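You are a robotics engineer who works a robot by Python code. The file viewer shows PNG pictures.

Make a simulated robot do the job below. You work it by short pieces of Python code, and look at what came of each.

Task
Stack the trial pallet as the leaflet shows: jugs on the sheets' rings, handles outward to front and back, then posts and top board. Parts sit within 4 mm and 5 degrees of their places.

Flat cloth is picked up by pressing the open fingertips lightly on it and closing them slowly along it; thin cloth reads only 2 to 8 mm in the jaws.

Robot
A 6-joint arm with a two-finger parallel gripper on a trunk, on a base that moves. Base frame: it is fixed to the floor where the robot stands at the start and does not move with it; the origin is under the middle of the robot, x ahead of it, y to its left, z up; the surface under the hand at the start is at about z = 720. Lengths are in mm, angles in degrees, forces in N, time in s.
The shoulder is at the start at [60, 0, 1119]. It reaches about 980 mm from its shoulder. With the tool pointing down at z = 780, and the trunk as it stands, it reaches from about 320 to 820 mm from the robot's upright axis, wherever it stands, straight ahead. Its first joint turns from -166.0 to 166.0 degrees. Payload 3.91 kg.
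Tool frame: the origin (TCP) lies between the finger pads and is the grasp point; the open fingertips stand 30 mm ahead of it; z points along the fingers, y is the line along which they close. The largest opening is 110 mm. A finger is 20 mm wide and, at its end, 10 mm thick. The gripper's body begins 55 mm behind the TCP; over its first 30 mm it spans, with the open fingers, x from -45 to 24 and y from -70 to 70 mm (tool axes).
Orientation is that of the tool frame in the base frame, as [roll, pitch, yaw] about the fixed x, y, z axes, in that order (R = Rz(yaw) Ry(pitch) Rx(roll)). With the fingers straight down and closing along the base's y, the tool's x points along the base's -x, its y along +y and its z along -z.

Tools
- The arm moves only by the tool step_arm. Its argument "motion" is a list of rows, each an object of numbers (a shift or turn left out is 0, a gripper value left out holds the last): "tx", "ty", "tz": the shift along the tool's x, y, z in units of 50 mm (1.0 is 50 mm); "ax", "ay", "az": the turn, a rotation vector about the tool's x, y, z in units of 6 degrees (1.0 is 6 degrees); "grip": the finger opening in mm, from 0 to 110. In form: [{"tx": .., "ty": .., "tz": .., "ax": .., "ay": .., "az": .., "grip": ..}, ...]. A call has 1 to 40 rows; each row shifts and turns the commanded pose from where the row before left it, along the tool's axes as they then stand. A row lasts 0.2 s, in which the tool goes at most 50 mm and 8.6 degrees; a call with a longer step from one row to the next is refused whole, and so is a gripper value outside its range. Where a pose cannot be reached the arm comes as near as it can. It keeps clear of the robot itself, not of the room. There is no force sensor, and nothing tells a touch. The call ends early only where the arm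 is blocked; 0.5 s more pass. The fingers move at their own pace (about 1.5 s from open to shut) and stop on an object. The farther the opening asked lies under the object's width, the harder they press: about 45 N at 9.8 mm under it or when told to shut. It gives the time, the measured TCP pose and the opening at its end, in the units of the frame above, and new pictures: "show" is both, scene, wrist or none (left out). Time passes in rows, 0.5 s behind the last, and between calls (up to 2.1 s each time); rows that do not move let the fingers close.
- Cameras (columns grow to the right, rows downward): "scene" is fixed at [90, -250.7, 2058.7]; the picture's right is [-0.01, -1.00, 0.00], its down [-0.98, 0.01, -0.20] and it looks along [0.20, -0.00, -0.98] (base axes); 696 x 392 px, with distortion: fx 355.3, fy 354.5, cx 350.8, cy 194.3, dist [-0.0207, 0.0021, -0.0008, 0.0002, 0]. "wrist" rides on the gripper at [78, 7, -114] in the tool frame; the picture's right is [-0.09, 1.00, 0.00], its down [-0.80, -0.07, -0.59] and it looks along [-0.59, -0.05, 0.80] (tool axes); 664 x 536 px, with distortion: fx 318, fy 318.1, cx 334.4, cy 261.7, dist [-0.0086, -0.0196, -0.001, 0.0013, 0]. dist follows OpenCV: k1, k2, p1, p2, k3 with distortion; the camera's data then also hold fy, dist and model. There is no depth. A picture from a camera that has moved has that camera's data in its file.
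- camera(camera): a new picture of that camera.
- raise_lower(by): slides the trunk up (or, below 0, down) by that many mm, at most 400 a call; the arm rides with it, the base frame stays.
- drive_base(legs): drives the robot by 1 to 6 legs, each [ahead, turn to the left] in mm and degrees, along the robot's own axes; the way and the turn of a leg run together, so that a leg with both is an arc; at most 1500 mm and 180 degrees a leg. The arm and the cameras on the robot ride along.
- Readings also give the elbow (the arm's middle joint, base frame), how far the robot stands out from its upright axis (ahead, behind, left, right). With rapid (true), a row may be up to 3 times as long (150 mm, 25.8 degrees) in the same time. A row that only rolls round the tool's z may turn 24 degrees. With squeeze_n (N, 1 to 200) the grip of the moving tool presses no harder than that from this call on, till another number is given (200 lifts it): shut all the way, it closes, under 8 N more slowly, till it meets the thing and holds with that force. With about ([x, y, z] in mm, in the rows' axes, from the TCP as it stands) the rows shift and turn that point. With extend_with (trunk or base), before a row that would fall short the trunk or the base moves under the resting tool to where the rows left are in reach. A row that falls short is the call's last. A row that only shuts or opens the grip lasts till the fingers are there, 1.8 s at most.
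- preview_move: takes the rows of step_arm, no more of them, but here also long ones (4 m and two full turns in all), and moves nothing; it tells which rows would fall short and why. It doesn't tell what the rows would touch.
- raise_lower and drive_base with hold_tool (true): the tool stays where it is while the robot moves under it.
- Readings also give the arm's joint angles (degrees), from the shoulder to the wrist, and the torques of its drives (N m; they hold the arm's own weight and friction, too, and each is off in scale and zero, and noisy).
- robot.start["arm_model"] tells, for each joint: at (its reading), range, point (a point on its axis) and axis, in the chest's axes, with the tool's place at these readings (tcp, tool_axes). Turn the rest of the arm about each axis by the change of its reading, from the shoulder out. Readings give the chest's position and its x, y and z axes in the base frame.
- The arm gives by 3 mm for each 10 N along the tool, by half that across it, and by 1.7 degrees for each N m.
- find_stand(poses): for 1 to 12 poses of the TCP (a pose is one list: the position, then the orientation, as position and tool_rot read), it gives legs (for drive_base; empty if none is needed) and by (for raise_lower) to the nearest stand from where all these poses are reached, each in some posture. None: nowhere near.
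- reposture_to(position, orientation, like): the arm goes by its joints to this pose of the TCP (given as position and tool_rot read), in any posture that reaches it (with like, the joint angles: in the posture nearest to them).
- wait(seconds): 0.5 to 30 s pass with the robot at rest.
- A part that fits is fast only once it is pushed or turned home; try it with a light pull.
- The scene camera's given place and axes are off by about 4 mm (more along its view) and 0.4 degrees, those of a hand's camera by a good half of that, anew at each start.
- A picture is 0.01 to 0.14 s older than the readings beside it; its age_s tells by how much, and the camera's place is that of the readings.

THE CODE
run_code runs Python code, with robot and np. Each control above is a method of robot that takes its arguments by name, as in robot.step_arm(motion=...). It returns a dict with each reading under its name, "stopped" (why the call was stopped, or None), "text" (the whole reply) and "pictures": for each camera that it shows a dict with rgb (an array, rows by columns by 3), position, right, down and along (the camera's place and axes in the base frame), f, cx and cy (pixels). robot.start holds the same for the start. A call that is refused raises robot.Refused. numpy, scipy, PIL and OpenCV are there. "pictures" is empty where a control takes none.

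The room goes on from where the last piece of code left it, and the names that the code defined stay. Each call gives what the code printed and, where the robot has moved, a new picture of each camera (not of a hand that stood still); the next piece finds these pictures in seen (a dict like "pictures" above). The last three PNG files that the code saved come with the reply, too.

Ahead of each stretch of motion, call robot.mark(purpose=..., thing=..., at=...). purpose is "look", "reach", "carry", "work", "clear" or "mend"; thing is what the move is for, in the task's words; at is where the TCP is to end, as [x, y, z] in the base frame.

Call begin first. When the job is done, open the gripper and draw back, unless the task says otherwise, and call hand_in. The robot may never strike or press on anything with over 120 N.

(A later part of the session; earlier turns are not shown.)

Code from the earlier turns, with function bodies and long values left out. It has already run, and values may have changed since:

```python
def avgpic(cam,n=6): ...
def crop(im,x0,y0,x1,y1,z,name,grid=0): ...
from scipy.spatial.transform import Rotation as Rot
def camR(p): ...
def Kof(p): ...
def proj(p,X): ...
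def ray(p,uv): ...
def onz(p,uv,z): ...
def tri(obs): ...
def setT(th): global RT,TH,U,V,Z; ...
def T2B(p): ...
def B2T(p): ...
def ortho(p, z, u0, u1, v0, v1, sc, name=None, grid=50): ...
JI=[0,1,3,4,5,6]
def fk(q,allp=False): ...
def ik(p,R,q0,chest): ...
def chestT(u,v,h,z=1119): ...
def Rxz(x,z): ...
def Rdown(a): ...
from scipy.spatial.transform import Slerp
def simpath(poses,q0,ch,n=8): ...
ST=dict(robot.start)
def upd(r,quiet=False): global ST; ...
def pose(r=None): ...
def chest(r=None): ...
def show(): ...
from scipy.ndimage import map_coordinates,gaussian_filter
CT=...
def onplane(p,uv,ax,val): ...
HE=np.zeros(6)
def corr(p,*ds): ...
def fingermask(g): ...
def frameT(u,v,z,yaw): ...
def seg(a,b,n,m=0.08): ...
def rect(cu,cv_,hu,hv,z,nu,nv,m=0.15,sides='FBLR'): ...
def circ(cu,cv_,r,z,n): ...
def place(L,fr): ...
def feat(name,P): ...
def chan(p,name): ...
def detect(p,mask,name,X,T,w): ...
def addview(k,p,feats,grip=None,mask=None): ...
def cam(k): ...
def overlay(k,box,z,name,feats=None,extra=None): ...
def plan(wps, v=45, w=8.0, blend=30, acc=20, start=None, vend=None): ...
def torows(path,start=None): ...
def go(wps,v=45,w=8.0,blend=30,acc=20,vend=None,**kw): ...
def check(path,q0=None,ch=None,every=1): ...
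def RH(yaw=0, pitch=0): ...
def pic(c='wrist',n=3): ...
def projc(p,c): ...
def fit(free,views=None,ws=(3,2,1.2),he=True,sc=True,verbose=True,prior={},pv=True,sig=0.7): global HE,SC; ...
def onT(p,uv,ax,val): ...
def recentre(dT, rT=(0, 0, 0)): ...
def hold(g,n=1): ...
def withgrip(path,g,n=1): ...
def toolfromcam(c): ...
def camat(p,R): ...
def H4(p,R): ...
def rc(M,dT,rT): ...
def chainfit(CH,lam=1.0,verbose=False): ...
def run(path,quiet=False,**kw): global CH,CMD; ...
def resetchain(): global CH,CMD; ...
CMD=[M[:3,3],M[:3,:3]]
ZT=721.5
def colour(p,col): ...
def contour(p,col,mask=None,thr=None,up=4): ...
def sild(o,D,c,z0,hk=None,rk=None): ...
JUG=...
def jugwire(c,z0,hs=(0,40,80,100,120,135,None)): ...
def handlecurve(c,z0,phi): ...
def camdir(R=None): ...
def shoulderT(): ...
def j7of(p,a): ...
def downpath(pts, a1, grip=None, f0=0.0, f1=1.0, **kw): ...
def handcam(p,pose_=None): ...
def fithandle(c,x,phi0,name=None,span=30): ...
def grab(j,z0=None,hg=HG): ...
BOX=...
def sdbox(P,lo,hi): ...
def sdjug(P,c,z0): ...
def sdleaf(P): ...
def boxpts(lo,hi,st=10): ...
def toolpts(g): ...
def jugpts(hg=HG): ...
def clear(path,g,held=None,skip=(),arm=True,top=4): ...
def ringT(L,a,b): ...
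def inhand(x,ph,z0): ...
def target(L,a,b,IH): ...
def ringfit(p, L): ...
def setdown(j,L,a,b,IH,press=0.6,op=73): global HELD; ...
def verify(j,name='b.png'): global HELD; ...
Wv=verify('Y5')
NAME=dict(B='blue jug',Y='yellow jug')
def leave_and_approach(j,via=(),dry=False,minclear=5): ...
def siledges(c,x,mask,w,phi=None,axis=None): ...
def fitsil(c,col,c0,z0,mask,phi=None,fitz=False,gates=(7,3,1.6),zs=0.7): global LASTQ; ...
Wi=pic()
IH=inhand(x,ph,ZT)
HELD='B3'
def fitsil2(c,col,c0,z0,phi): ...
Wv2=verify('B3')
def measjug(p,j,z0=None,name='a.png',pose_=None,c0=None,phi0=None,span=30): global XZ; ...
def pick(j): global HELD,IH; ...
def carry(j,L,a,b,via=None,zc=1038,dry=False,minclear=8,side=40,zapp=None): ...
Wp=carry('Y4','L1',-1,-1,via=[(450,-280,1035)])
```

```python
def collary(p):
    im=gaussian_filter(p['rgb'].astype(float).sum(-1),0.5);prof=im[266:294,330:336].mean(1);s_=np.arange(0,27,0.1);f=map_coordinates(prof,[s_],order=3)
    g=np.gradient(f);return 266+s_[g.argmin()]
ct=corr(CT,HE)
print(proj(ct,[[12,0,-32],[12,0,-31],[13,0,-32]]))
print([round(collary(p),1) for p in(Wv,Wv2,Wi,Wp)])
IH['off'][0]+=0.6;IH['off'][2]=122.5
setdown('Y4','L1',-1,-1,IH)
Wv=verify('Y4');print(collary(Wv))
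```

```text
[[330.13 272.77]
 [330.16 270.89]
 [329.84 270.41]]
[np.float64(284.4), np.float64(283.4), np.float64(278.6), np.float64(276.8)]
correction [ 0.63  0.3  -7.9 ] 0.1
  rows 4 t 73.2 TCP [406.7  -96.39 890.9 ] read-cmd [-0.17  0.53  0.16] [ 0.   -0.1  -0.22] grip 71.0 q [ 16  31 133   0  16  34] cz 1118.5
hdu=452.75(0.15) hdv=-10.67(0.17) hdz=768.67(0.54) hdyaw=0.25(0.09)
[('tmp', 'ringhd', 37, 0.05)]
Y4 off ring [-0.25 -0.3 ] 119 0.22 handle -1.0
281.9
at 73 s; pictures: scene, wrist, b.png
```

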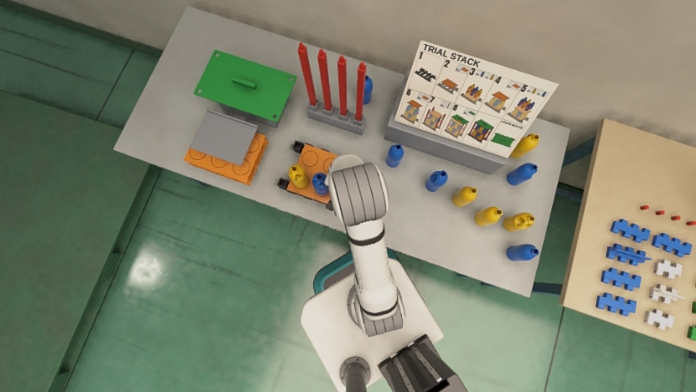

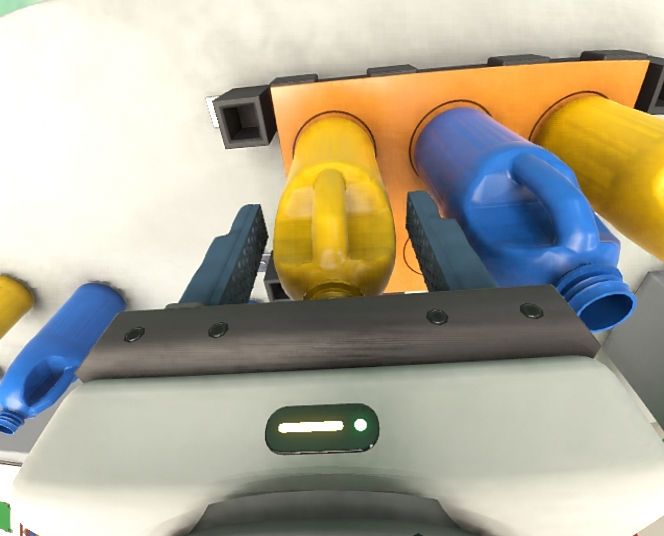

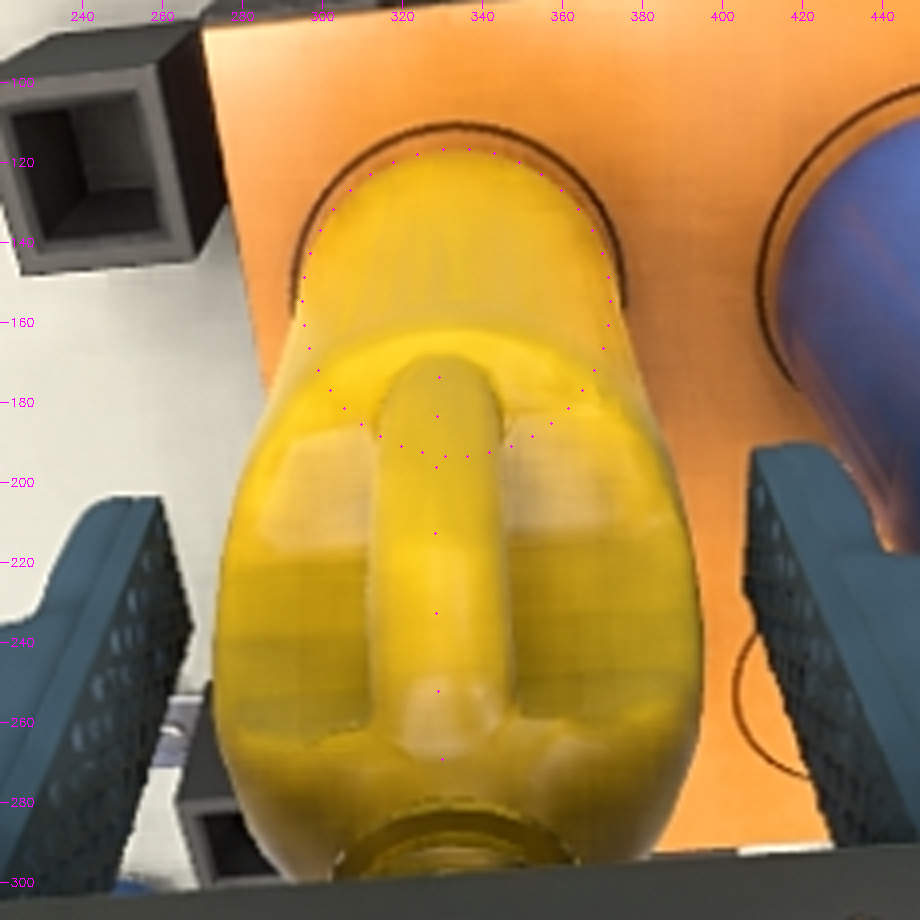

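```python
setdown.__defaults__=(0.0,70.5)
Wh=leave_and_approach('Y3',via=[(470,-400,985)],minclear=4)
```

```text
check True rows 19 min [ 16.  13.  91.  -0.  17. -26.] max [ 94.  45. 137.   0.  44.  34.] end [ 94.  45.  91.   0.  44. -26.] maxstep [7. 6. 7. 0. 6. 6.] 0.0
clear [(6.4, 'fing', 'B3', 0.5), (7.4, 'fing', 'Y4', 0.5), (17.2, 'body', 'Y4', 0.5), (25.4, 'body', 'B3', 0.5)]
  rows 19 t 77.5 TCP [ 526.68 -720.21  930.4 ] read-cmd [ 0.07  0.66 -1.6 ] [ 0.1  -0.03 -0.1 ] grip 80.0 q [ 94  45  91   0  44 -26] cz 1118.6
Y3 centre [ 525.53 -721.5   720.7 ] 101 0.3 free z [ 525.07 -721.38  723.76] 0.25 phi 160.5 w 6.2 score 5.5
at 77 s; pictures: scene, wrist, a.png
```

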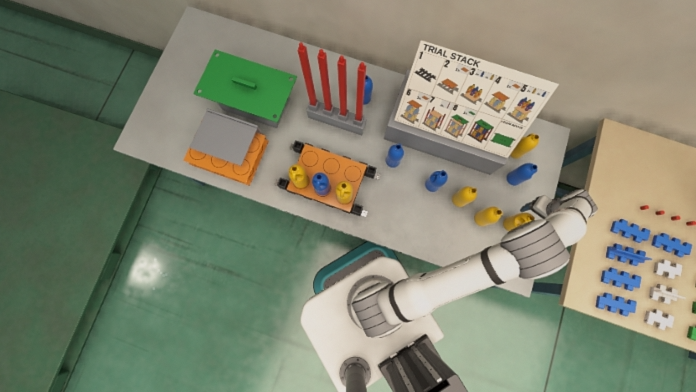

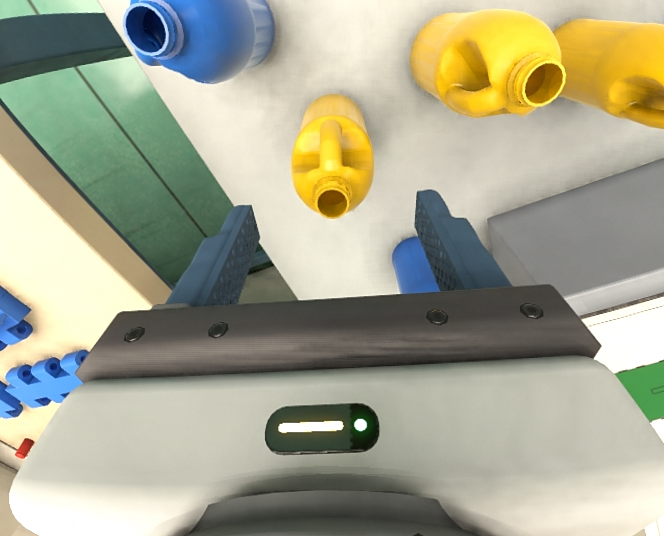

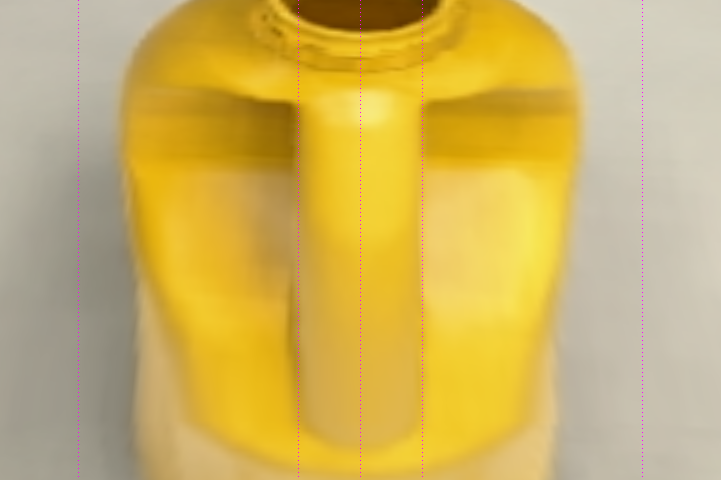

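```python
c=handcam(Wh)
def phifrom(c,j,uv):
    best=[]
    for ph in range(-180,180,2):
        hc=handlecurve(JUG[j],ZT,ph)[2:6];hc=np.vstack([np.linspace(a,b,8) for a,b in zip(hc[:-1],hc[1:])]);best.append((round(float(np.linalg.norm(proj(c,hc)-uv,axis=1).min()),1),ph))
    print(j,sorted(best)[:6])
phifrom(c,'Y2',(478,100));phifrom(c,'B5',(146,60));phifrom(c,'Y1',(648,122))
overlay(c,(100,0,664,150),2.4,'b.png',[],np.vstack([handlecurve(JUG[j],ZT,JUG[j][2]) for j in('Y2','B5','Y1')]))
pick('Y3')
Wp=carry('Y3','L1',1,1,via=[(505,-330,1040),(500,-120,1030)],side=45,zapp=1000)
```

```text
Y2 [(0.5, -78), (0.9, -76), (1.9, -80), (2.1, -74), (3.2, -82), (3.2, -72)]
B5 [(0.3, -78), (0.5, -80), (1.0, -76), (1.3, -82), (1.9, -74), (2.9, -84)]
Y1 [(3.8, -34), (3.9, -38), (3.9, -36), (3.9, -32), (3.9, -30), (4.1, -40)]
  rows 7 t 81.2 TCP [ 524.67 -720.84  842.3 ] read-cmd [-0.86  0.65  0.8 ] [ 0.  -0.   0.1] grip 54.1 q [ 95  54  90   0  36 -25] cz 1118.6
Y3 centre [ 525.98 -721.27  720.7 ] 86 0.24 free z [ 526.25 -721.57  718.96] 0.18 phi 160.25 w 5.8 score 5.8
{'off': array([ -0.74,   0.26, 121.91]), 'dphi': np.float64(-0.2422256391110693)}
check True rows 32 min [   7.   14.   90.   -0.   37. -139.] max [ 95.  53. 124.  -0.  53. -24.] end [   7.   44.   99.   -0.   37. -137.] maxstep [5. 5. 5. 0. 3. 8.] 0.0
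clear [(31.3, 'held', 'Y2', 8.5), (31.9, 'held', 'Y1', 11.5), (36.1, 'held', 'Y5', 30.0), (36.4, 'held', 'Y4', 24.0)]
  rows 32 t 88.1 TCP [499.2   76.97 898.2 ] read-cmd [-0.06  1.49 -1.26] [ 0.1  -0.1   0.06] grip 54.1 q [   7   44   99    0   36 -137] cz 1118.6
hdu=453.60(0.13) hdv=-12.18(0.16) hdz=768.00(0.31) hdyaw=-0.04(0.07)
[('tmp', 'ringhd', 77, 0.06)]
bottom [498.47  75.43 777.24] seen [498.73  75.53 777.24] 77 0.13 ring [499.66  73.78 768.  ] dphi now -0.51
at 88 s; pictures: scene, wrist, b.png, c.png
```

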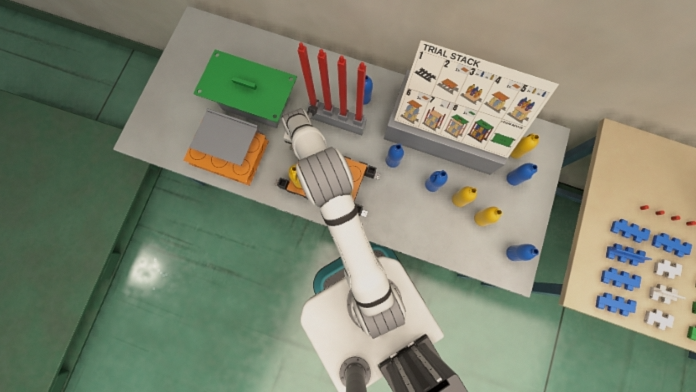

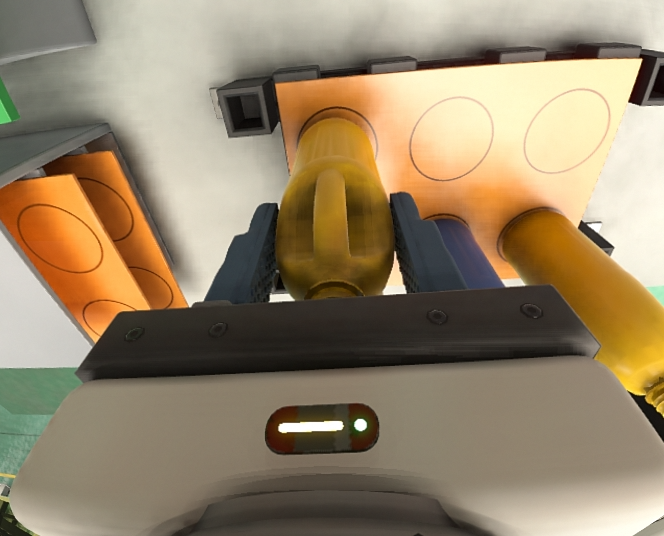

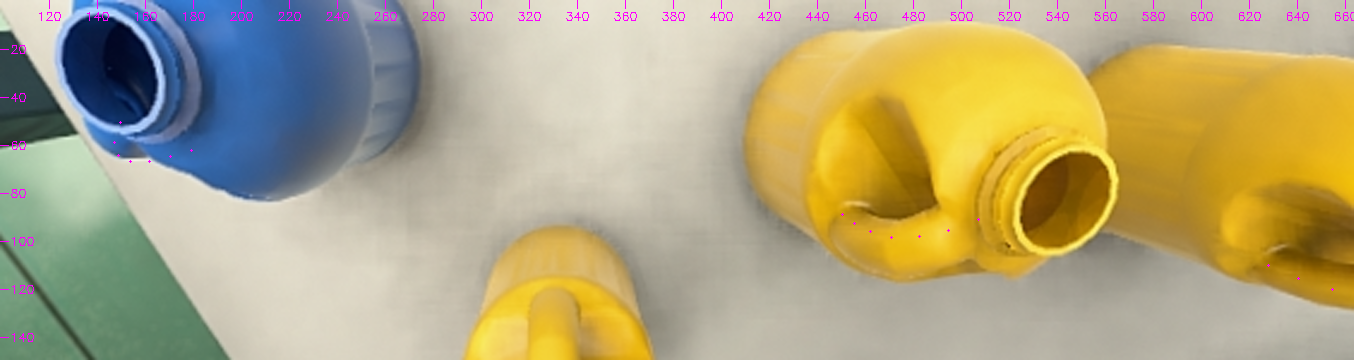

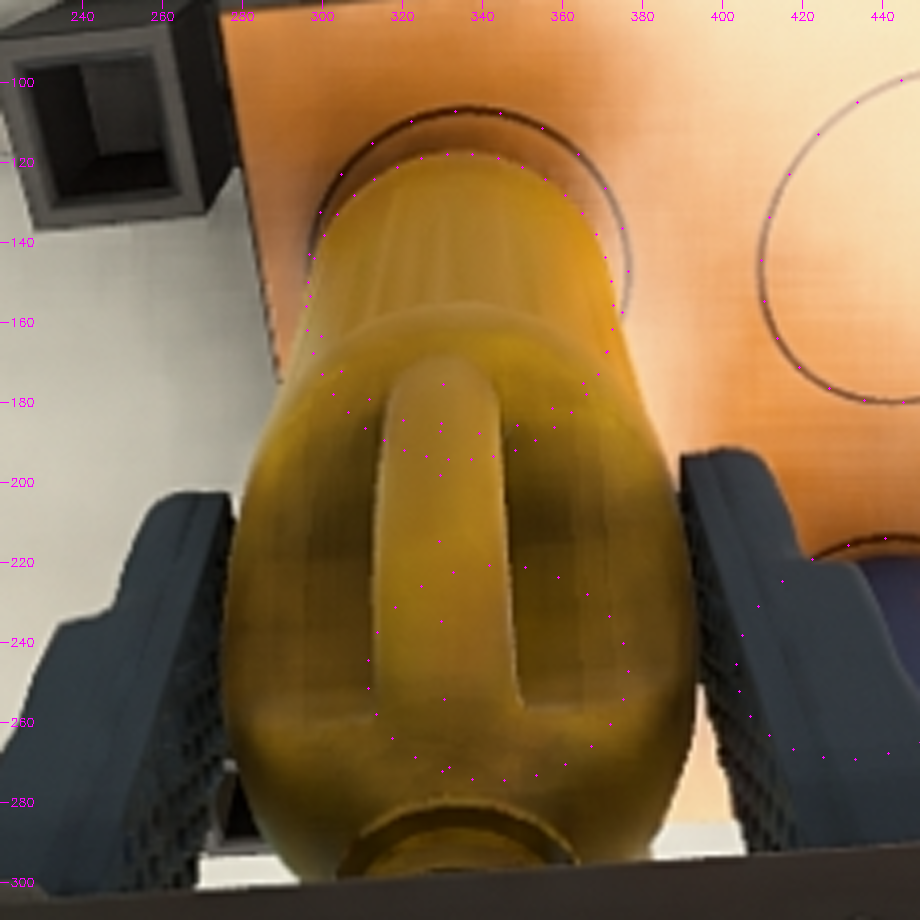

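```python
JUG['Y2'][2]=-76;JUG['B5'][2]=-78
setdown('Y3','L1',1,1,IH)
Wv=verify('Y3')
Wh=leave_and_approach('B1',via=[(560,-120,985)],minclear=4)
```

```text
correction [ 1.17 -1.32 -9.24] -0.11
  rows 4 t 89.1 TCP [497.75  73.98 889.9 ] read-cmd [-2.61 -0.43 -0.01] [0.1  0.   0.16] grip 71.1 q [   7   45  100    0   35 -137] cz 1118.6
hdu=454.13(0.12) hdv=-10.86(0.15) hdz=767.84(0.29) hdyaw=-0.11(0.07)
[('tmp', 'ringhd', 76, 0.06)]
Y3 off ring [-0.65  0.13] 117 0.2 handle -0.89
check True rows 12 min [   7.   30.   99.   -0.   36. -149.] max [  41.   44.  109.    0.   45. -137.] end [  41.   38.  106.    0.   36. -149.] maxstep [5. 4. 3. 0. 4. 2.] 0.0
clear [(6.9, 'fing', 'Y3', 1.0), (16.4, 'body', 'Y3', 0.5), (28.4, 'wrist', 'Y3', 0.5), (28.5, 'fing', 'B1', 11.0)]
  rows 12 t 92.1 TCP [ 610.72 -223.07  932.  ] read-cmd [-1.86 -0.1   0.  ] [0.17 0.15 0.3 ] grip 80.3 q [  41   38  106    0   36 -149] cz 1118.6
B1 centre [ 615.44 -223.79  720.7 ] 107 0.27 free z [ 615.7  -223.86  722.37] 0.31 phi -13.0 w 6.6 score 6.9
at 92 s; pictures: scene, wrist, b.png, a.png
```

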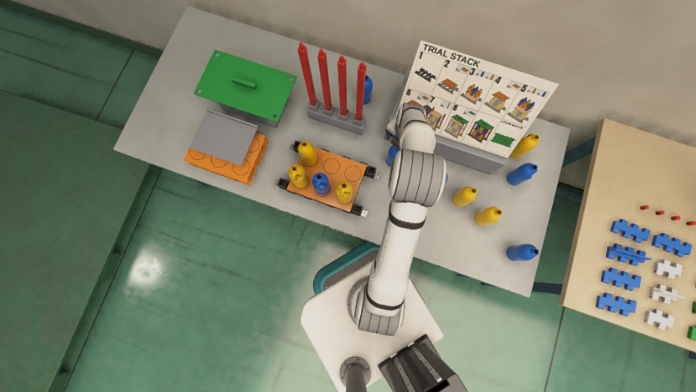

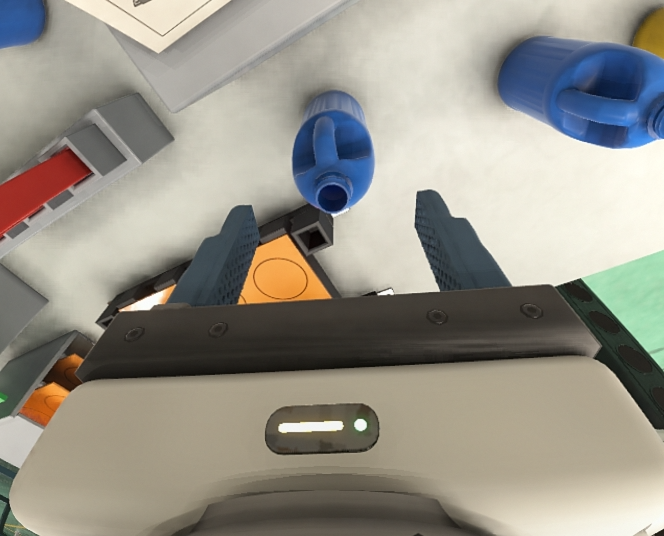

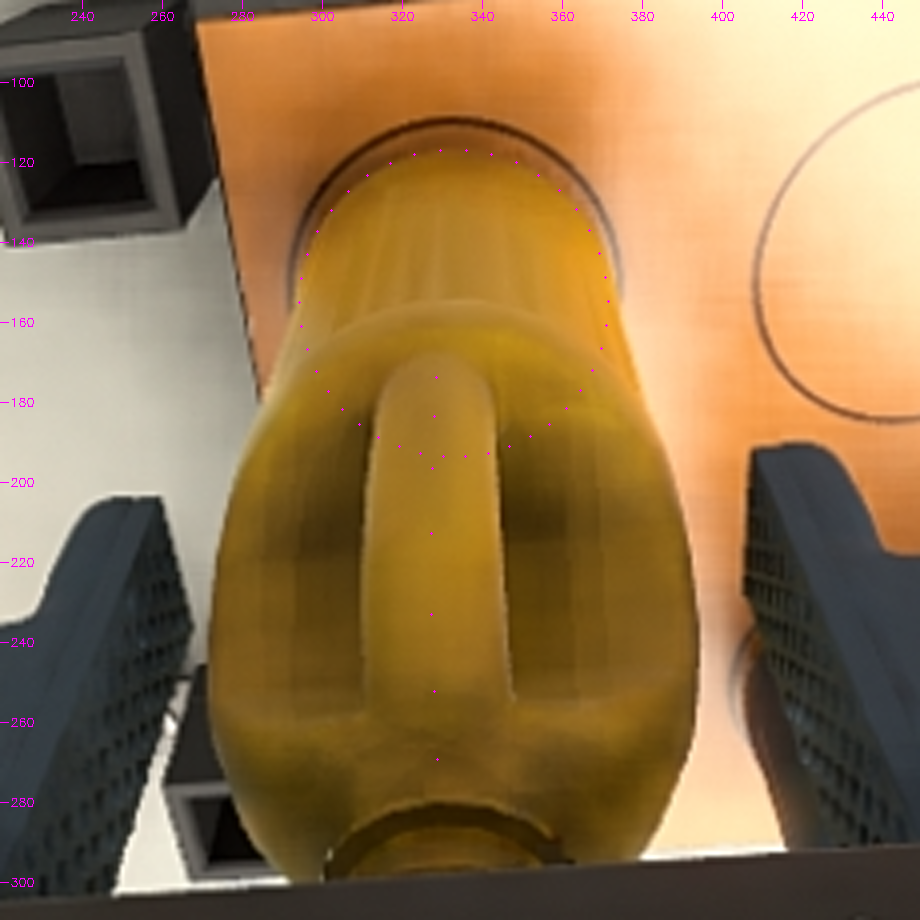

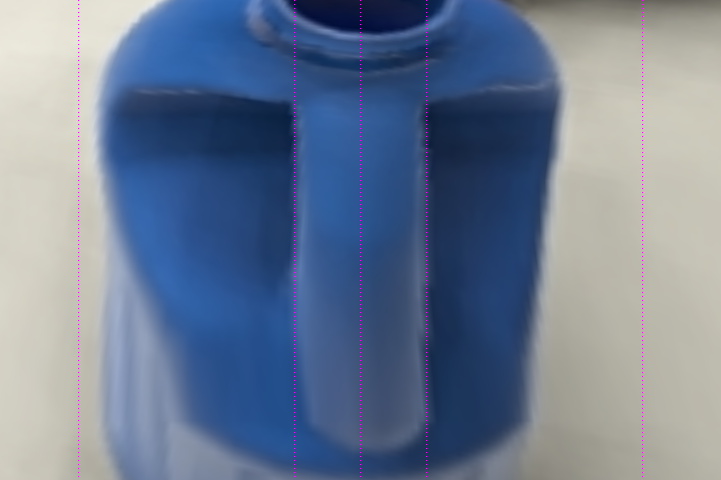

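```python
phifrom(handcam(Wh),'B2',(602,108))
pick('B1')
Wp=carry('B1','L1',1,0,via=[(540,-130,1010)],zc=990,side=30,zapp=985)
```

```text
B2 [(1.0, 66), (1.7, 68), (2.0, 64), (3.0, 70), (3.5, 62), (4.4, 72)]
  rows 7 t 95.8 TCP [ 617.2 -222.7  840.8] read-cmd [ 1.76  1.08 -0.7 ] [ 0.27 -0.16  0.4 ] grip 54.3 q [  41   48  105    0   27 -158] cz 1118.6
B1 centre [ 614.4  -223.26  720.7 ] 81 0.14 free z [ 614.43 -223.27  720.67] 0.1 phi -13.25 w 6.2 score 8.6
{'off': array([ -1.38,   0.13, 120.76]), 'dphi': np.float64(-0.2898191944574364)}
check True rows 13 min [  14.   26.  105.   -0.   28. -159.] max [  41.   47.  113.    0.   42. -144.] end [  14.   39.  110.   -0.   30. -144.] maxstep [5. 5. 3. 0. 4. 3.] 0.0
clear [(15.6, 'fing', 'Y3', 13.0), (26.9, 'body', 'Y3', 13.0), (29.3, 'held', 'Y3', 13.0), (36.8, 'held', 'B3', 11.0)]
  rows 13 t 98.9 TCP [499.32 -12.12 897.2 ] read-cmd [-0.89 -1.48 -1.12] [ 0.1   0.1  -0.19] grip 54.3 q [  14   40  110    0   30 -144] cz 1118.6
hdu=453.70(0.13) hdv=-11.61(0.12) hdz=769.24(0.38) hdyaw=0.11(0.08)
[('tmp', 'ringhd', 53, 0.05)]
bottom [498.65 -11.03 777.33] seen [498.79 -11.03 777.33] 91 0.2 ring [499.7  -11.52 769.24] dphi now 0.01
at 99 s; pictures: scene, wrist, c.png
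```

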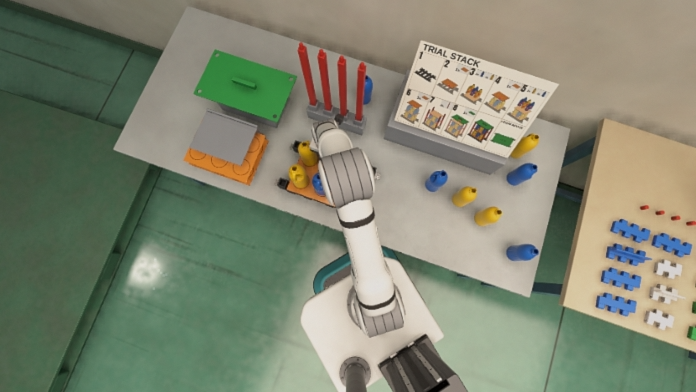

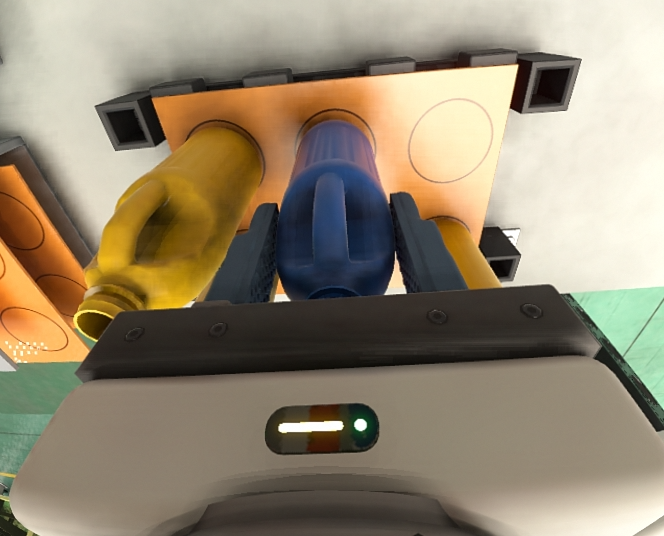

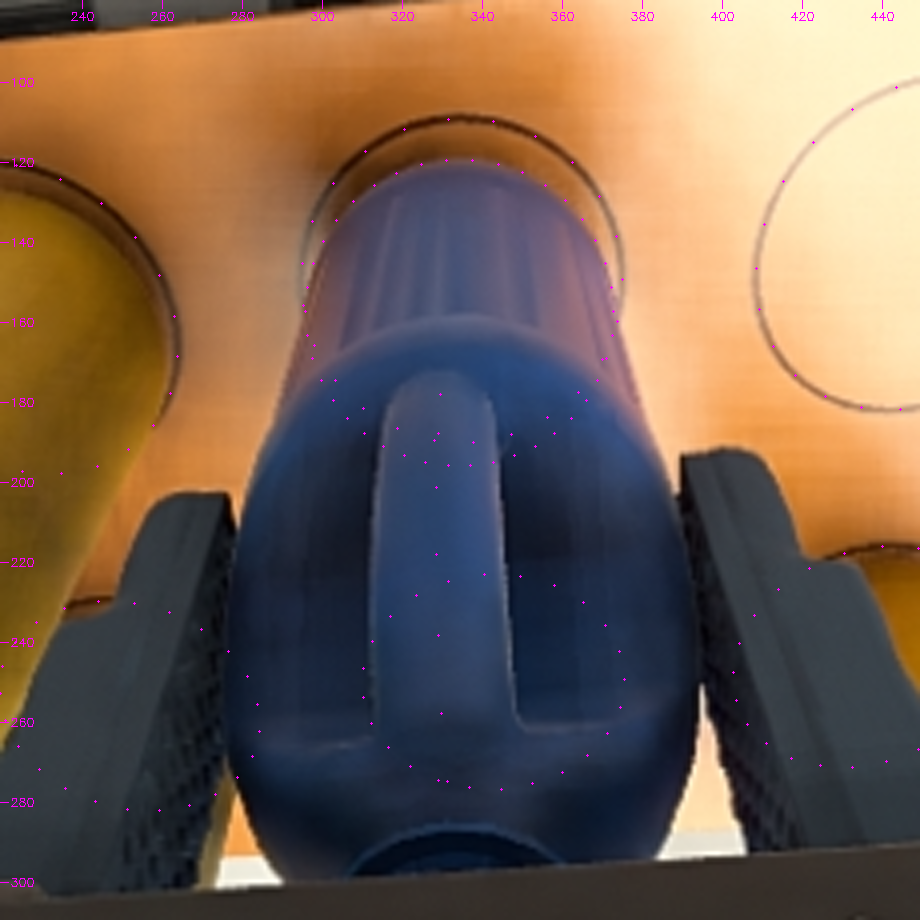

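```python
JUG['B2'][2]=66
setdown('B1','L1',1,0,IH)
Wv=verify('B1')
Wh=leave_and_approach('Y2',via=[(505,-330,985)],minclear=4)
```

```text
correction [ 1.21 -0.14 -8.09] 0.06
  rows 4 t 100.2 TCP [500.33 -11.11 889.4 ] read-cmd [-0.93 -0.09 -0.61] [ 0.1   0.1  -0.24] grip 69.9 q [  14   40  110    0   30 -144] cz 1118.6
hdu=453.58(0.13) hdv=-11.47(0.12) hdz=767.74(0.36) hdyaw=0.17(0.08)
[('tmp', 'ringhd', 51, 0.05)]
B1 off ring [ 0.61 -0.01] 118 0.19 handle 0.58
check True rows 18 min [  14.   20.  108.   -0.   31. -144.] max [  87.   39.  126.    0.   39. -139.] end [  87.   36.  108.    0.   35. -140.] maxstep [6. 5. 4. 0. 5. 1.] 0.0
clear [(6.9, 'fing', 'B1', 1.0), (7.6, 'fing', 'Y3', 0.5), (16.4, 'body', 'B1', 0.5), (25.3, 'body', 'Y3', 0.5)]
  rows 18 t 104.3 TCP [ 510.78 -610.94  931.9 ] read-cmd [ 1.4   0.48 -0.1 ] [-0.02  0.1   0.  ] grip 79.7 q [  87   37  108    0   35 -140] cz 1118.6
Y2 centre [ 508.97 -613.55  720.7 ] 123 0.35 free z [ 509.12 -613.8   722.6 ] 0.17 phi -69.25 w 6.4 score 6.1
at 104 s; pictures: scene, wrist, b.png, a.png
```

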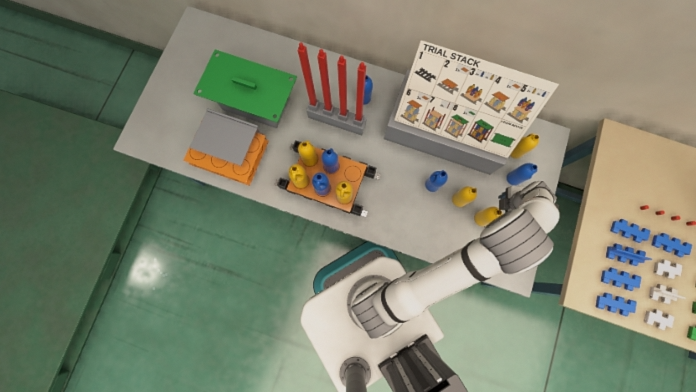

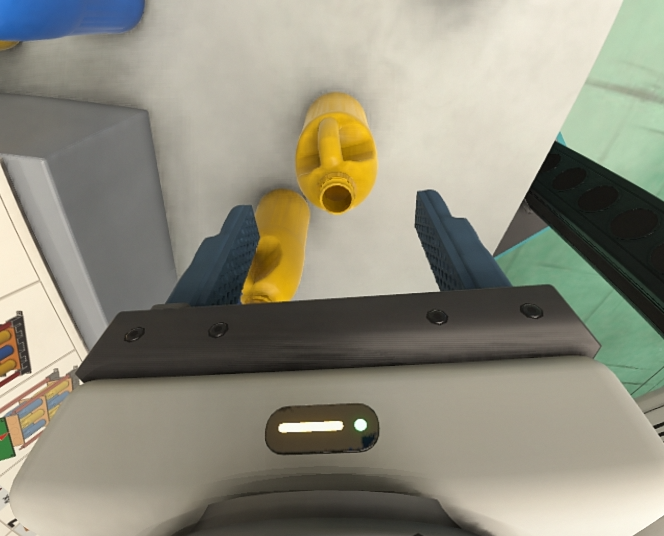

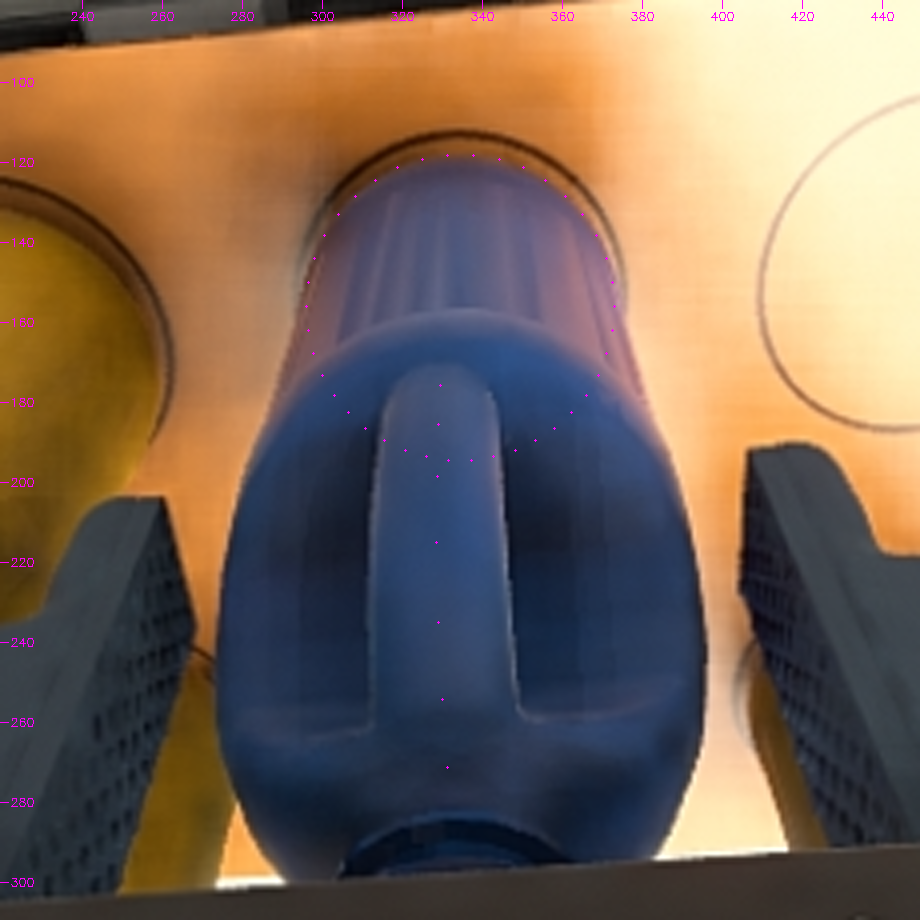

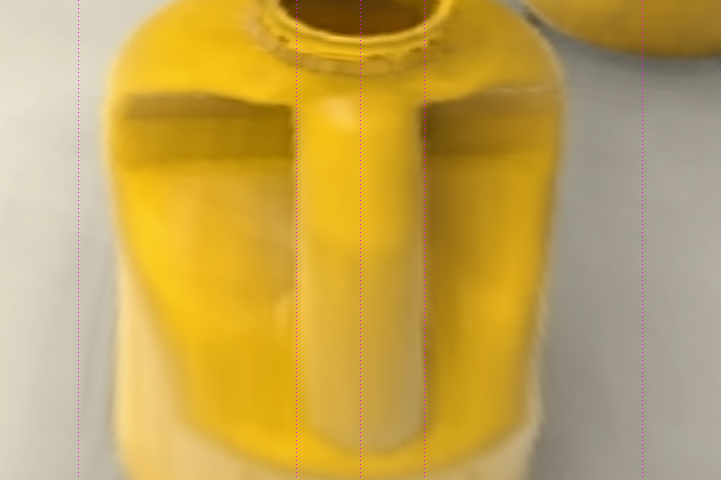

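```python
pick('Y2')
Wp=carry('Y2','L1',1,-1,via=[(500,-330,1040)],side=45,zapp=1000)
```

```text
rows 7 t 107.9 TCP [ 508.65 -612.68  840.5 ] read-cmd [-0.31  0.87 -1.  ] [ 0.07 -0.19  0.35] grip 54.1 q [  87   47  107    0   25 -148] cz 1118.6
Y2 centre [ 509.32 -613.44  720.7 ] 89 0.26 free z [ 509.52 -613.7   722.15] 0.22 phi -70.75 w 6.2 score 7.7
{'off': array([  0.32,  -0.2 , 119.76]), 'dphi': np.float64(-1.5236805877794382)}
check True rows 20 min [  23.   14.  108.   -0.   25. -163.] max [  87.   46.  125.    0.   46. -147.] end [  23.   36.  119.   -0.   25. -154.] maxstep [6. 5. 4. 0. 5. 5.] 0.0
clear [(16.0, 'fing', 'B1', 20.0), (26.4, 'body', 'B1', 20.0), (29.6, 'held', 'B1', 20.0), (32.2, 'body', 'Y1', 0.5)]
  rows 20 t 112.6 TCP [498.64 -96.18 896.  ] read-cmd [-0.18  0.82 -1.31] [ 0.   -0.1   0.07] grip 53.9 q [  23   36  119    0   25 -154] cz 1118.6
hdu=453.88(0.16) hdv=-11.83(0.19) hdz=768.77(0.56) hdyaw=0.01(0.10)
[('tmp', 'ringhd', 34, 0.04)]
bottom [499.12 -96.68 777.27] seen [499.16 -96.81 777.27] 90 0.21 ring [499.89 -97.82 768.77] dphi now -1.26
at 113 s; pictures: scene, wrist, c.png
```

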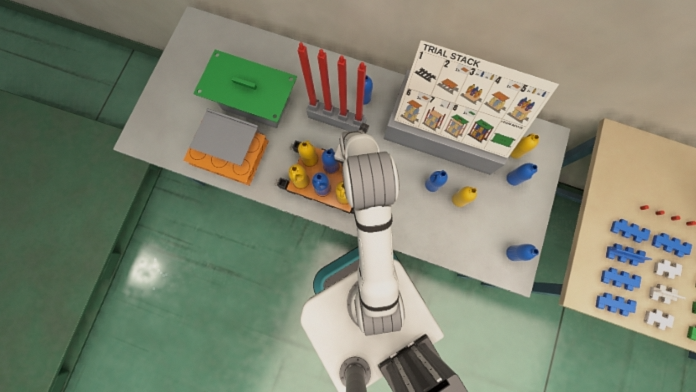

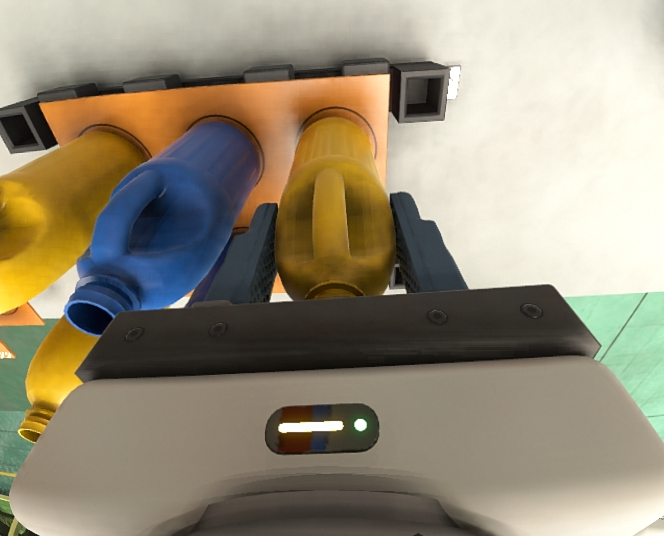

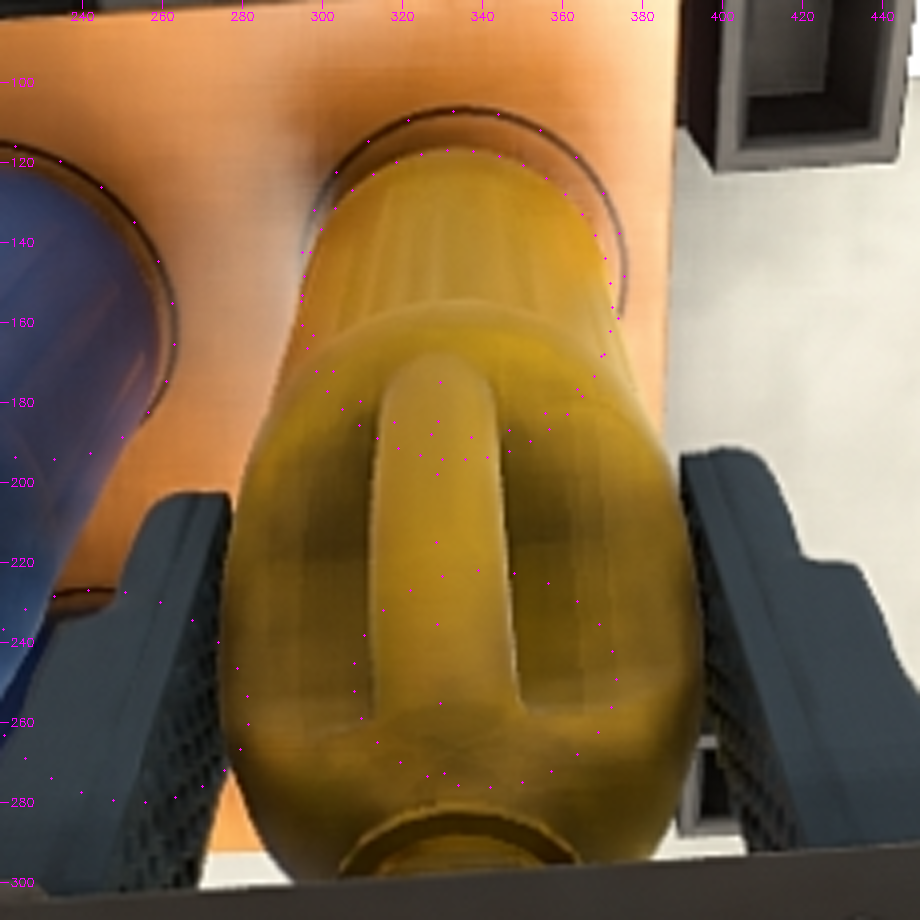

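```python
setdown('Y2','L1',1,-1,IH)
Wv=verify('Y2')
p0=B2T(CMD[0]);R0=CMD[1];sl=Slerp([0,1],Rot.from_matrix([R0,RH(0.25)]))
BOX['sheets']=([323,249,700],[513,499,816.5]);BOX['shelf']=([368,274,850],[530,474,870])
pre2=T2B([275,373.8,815.2])
wps=[(T2B([p0[0],p0[1],975]),R0),(T2B([485,-40,1000]),sl(0.12).as_matrix(),26),(T2B([370,230,975]),sl(0.62).as_matrix(),26),(T2B([275,365,880]),sl(0.97).as_matrix()),(pre2,RH(0.25))]
path=plan(wps,blend=22,acc=16)
path=[(p,R,(26 if i>=5 else None)) for i,(p,R,g) in enumerate(path)]
check(path);clear(path,71,top=6);print(robot.preview_move(motion=torows(path))['text'])
```

```text
correction [ 1.2  -0.81 -8.51] -0.06
  rows 4 t 114.6 TCP [499.16 -98.44 889.9 ] read-cmd [-0.81 -0.76  1.37] [ 0.   -0.1   0.13] grip 71.1 q [  23   37  119    0   24 -154] cz 1118.6
hdu=453.62(0.17) hdv=-11.59(0.21) hdz=767.38(0.57) hdyaw=-0.07(0.10)
[('tmp', 'ringhd', 32, 0.05)]
Y2 off ring [ 2.41 -0.2 ] 71 0.16 handle 0.82
check True rows 21 min [ -42.   21.   41. -118.    8. -154.] max [ 23.  94. 127.   4.  91.  50.] end [-41.  94.  41. -89.  91.  45.] maxstep [ 6.  9. 14. 70.  9. 79.] 0.0
clear [(4.2, 'fing', 'Y5', 9.0), (6.2, 'fing', 'Y2', 0.5), (8.2, 'fing', 'B1', 0.5), (15.1, 'body', 'Y2', 0.5), (17.2, 'fing', 'sheets', 18.5), (24.5, 'fing', 'shelf', 15.0)]
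every row is in reach
at 115 s; pictures: scene, wrist, b.png
```

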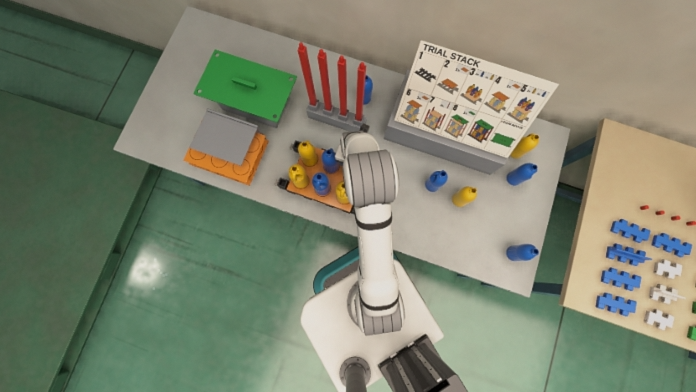

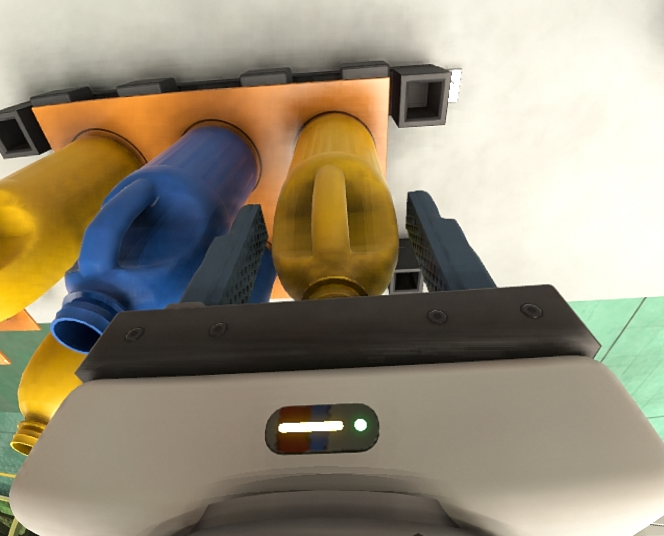

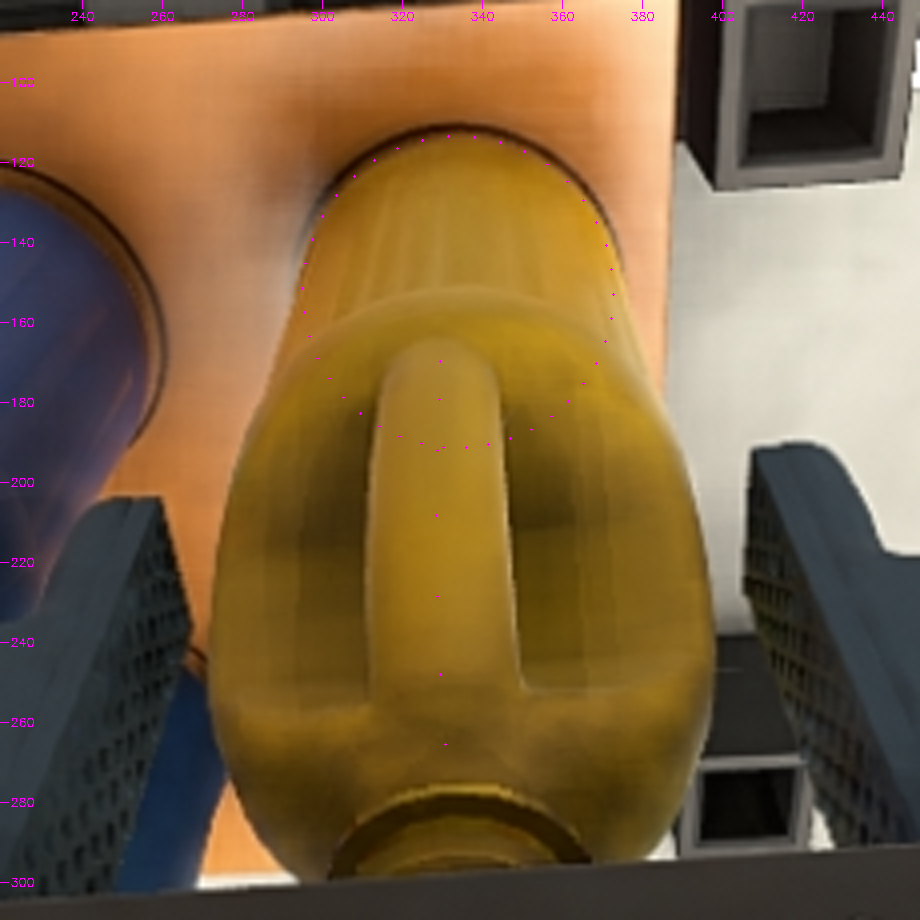

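```python
Wv3=verify('Y2')
print(np.abs(Wv3['rgb'][100:300,270:400].astype(int)-Wv['rgb'][100:300,270:400]).mean(),collary(Wv3),collary(Wv),collary(Wp))
print(ringT('L1',1,-1))
c=handcam(Wv3);r=ringT('hd',1,-1)[0]
print(fitsil(c,'Y',r[:2]+[2,0],r[2],fingermask(71),0,False,gates=(2,1.5)),r)
crop(Wv3,280,95,390,175,10,'a.png',10)
for i,(p,R,g) in enumerate(path):pass
```

```text
hdu=453.65(0.17) hdv=-11.62(0.21) hdz=767.46(0.57) hdyaw=-0.06(0.10)
[('tmp', 'ringhd', 32, 0.05)]
Y2 off ring [ 2.45 -0.11] 77 0.15 handle 0.56
4.502794871794872 277.7 277.7 282.4
(array([498.74, -97.15, 768.55]), array([499.52, -96.42, 768.55]))
(array([502.51, -98.21, 767.46]), 114, 0.2161893409351947) [499.55 -97.67 767.46]
at 115 s; pictures: b.png, a.png
```

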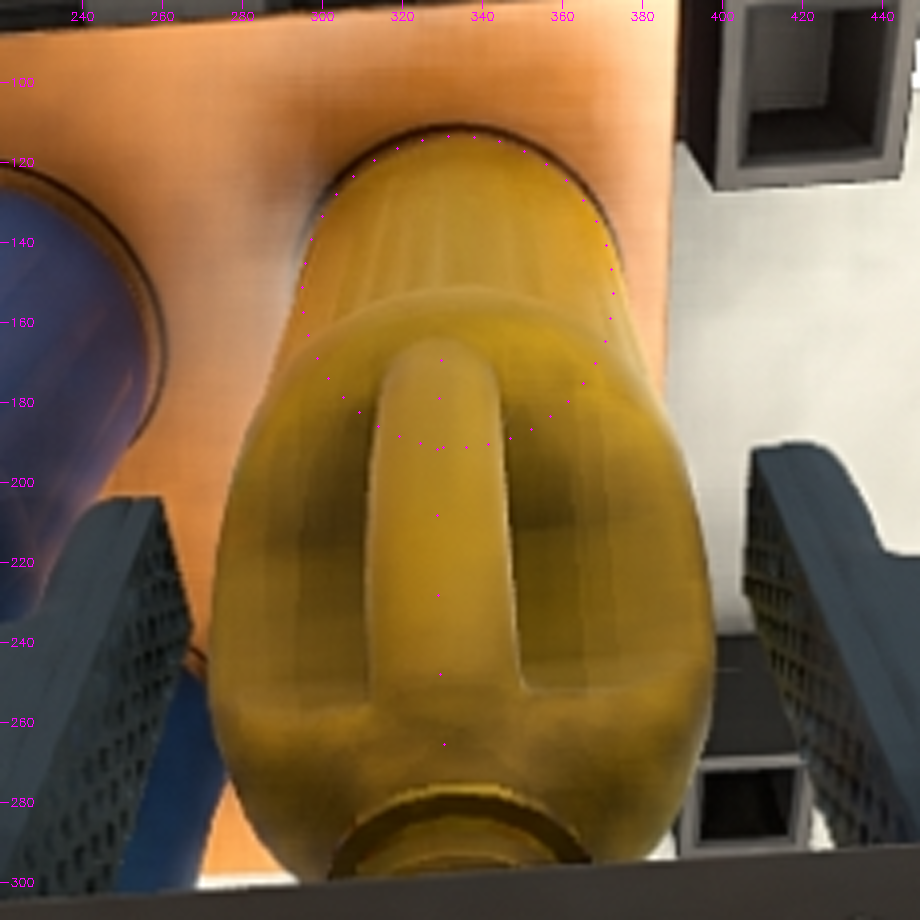

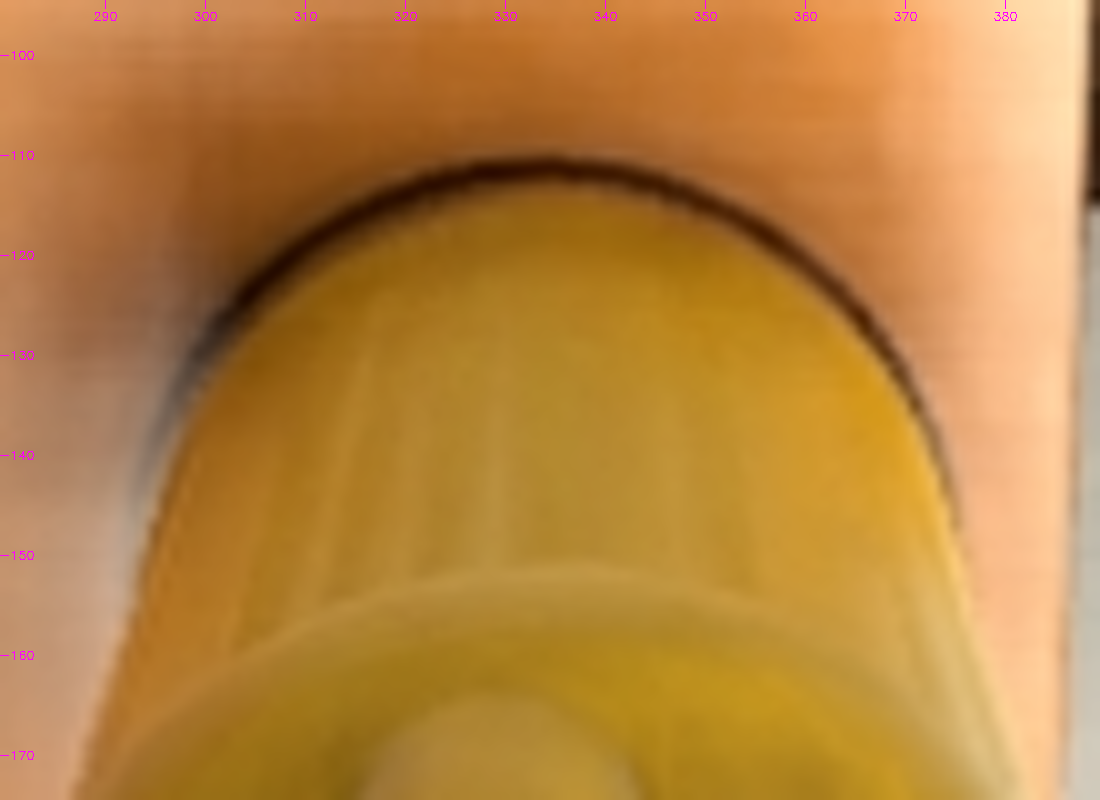

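```python
JUG['Y2'][0]+=2
def fkB(q,ch=None):
    ch=ch or chest();p,R=fk(q);return ch[0]+ch[1]@p,ch[1]@R
def jointwps(qs,n=8,ch=None):
    o=[]
    for a,b in zip(qs[:-1],qs[1:]):
        for s_ in np.linspace(0,1,n+1)[1:]:o.append(fkB(a+(b-a)*s_,ch))
    return o
def q7(*a):
    q=np.zeros(7);q[JI]=a;return q
ch=chest();qn=np.array(ST['joint angles'])
qa,_=ik(T2B([p0[0],p0[1]+10,1010]),R0,qn,ch)
qb,e=ik(T2B([262,360,885]),RH(0.25),q7(-41,88,45,-89,91,45),ch);print(qa,qb,e)
qm=(qa+qb)/2;qm[1]-=9
wps=[(T2B([p0[0],p0[1],975]),R0),(T2B([p0[0],p0[1]+10,1010]),R0)]+jointwps([qa,qm,qb],6)+[(pre2,RH(0.25))]
path=plan(wps,blend=22,acc=16)
path=[(p,R,(26 if i>=6 else None)) for i,(p,R,g) in enumerate(path)]
check(path);clear(path,71,top=8);print([B2T(a[0]).round().astype(int).tolist() for a in path]);print(robot.preview_move(motion=torows(path))['text'])
```

```text
[  21.94   23.07    0.    116.46    0.03   40.45 -152.95] [-42.65  81.23   0.    58.38 -87.63  92.    49.66] 1.641017714216838e-13
check True rows 27 min [ -42.   24.   41.  -89.   25. -154.] max [ 23.  94. 119.   0.  92.  48.] end [-41.  94.  41. -89.  91.  45.] maxstep [ 5.  6.  7.  6.  6. 15.] 0.0
clear [(2.2, 'fing', 'shelf', 20.5), (6.3, 'fing', 'Y2', 0.5), (8.2, 'fing', 'B1', 0.5), (15.3, 'body', 'Y2', 0.5), (18.0, 'fing', 'sheets', 27.0), (25.0, 'body', 'B1', 0.5), (27.3, 'wrist', 'Y2', 0.5), (32.5, 'fing', 'Y3', 8.0)]
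[[500, -98, 900], [500, -98, 927], [500, -97, 970], [500, -84, 1005], [502, -56, 1007], [504, -28, 1004], [505, 0, 1004], [505, 27, 1004], [504, 54, 1006], [502, 81, 1008], [497, 107, 1012], [491, 134, 1014], [481, 160, 1004], [469, 185, 991], [455, 209, 979], [439, 232, 967], [422, 253, 956], [403, 273, 945], [382, 292, 934], [361, 308, 924], [338, 323, 914], [314, 337, 905], [289, 348, 895], [267, 359, 883], [269, 367, 849], [273, 372, 824], [275, 374, 815]]
every row is in reach
at 115 s; pictures: scene, wrist
```

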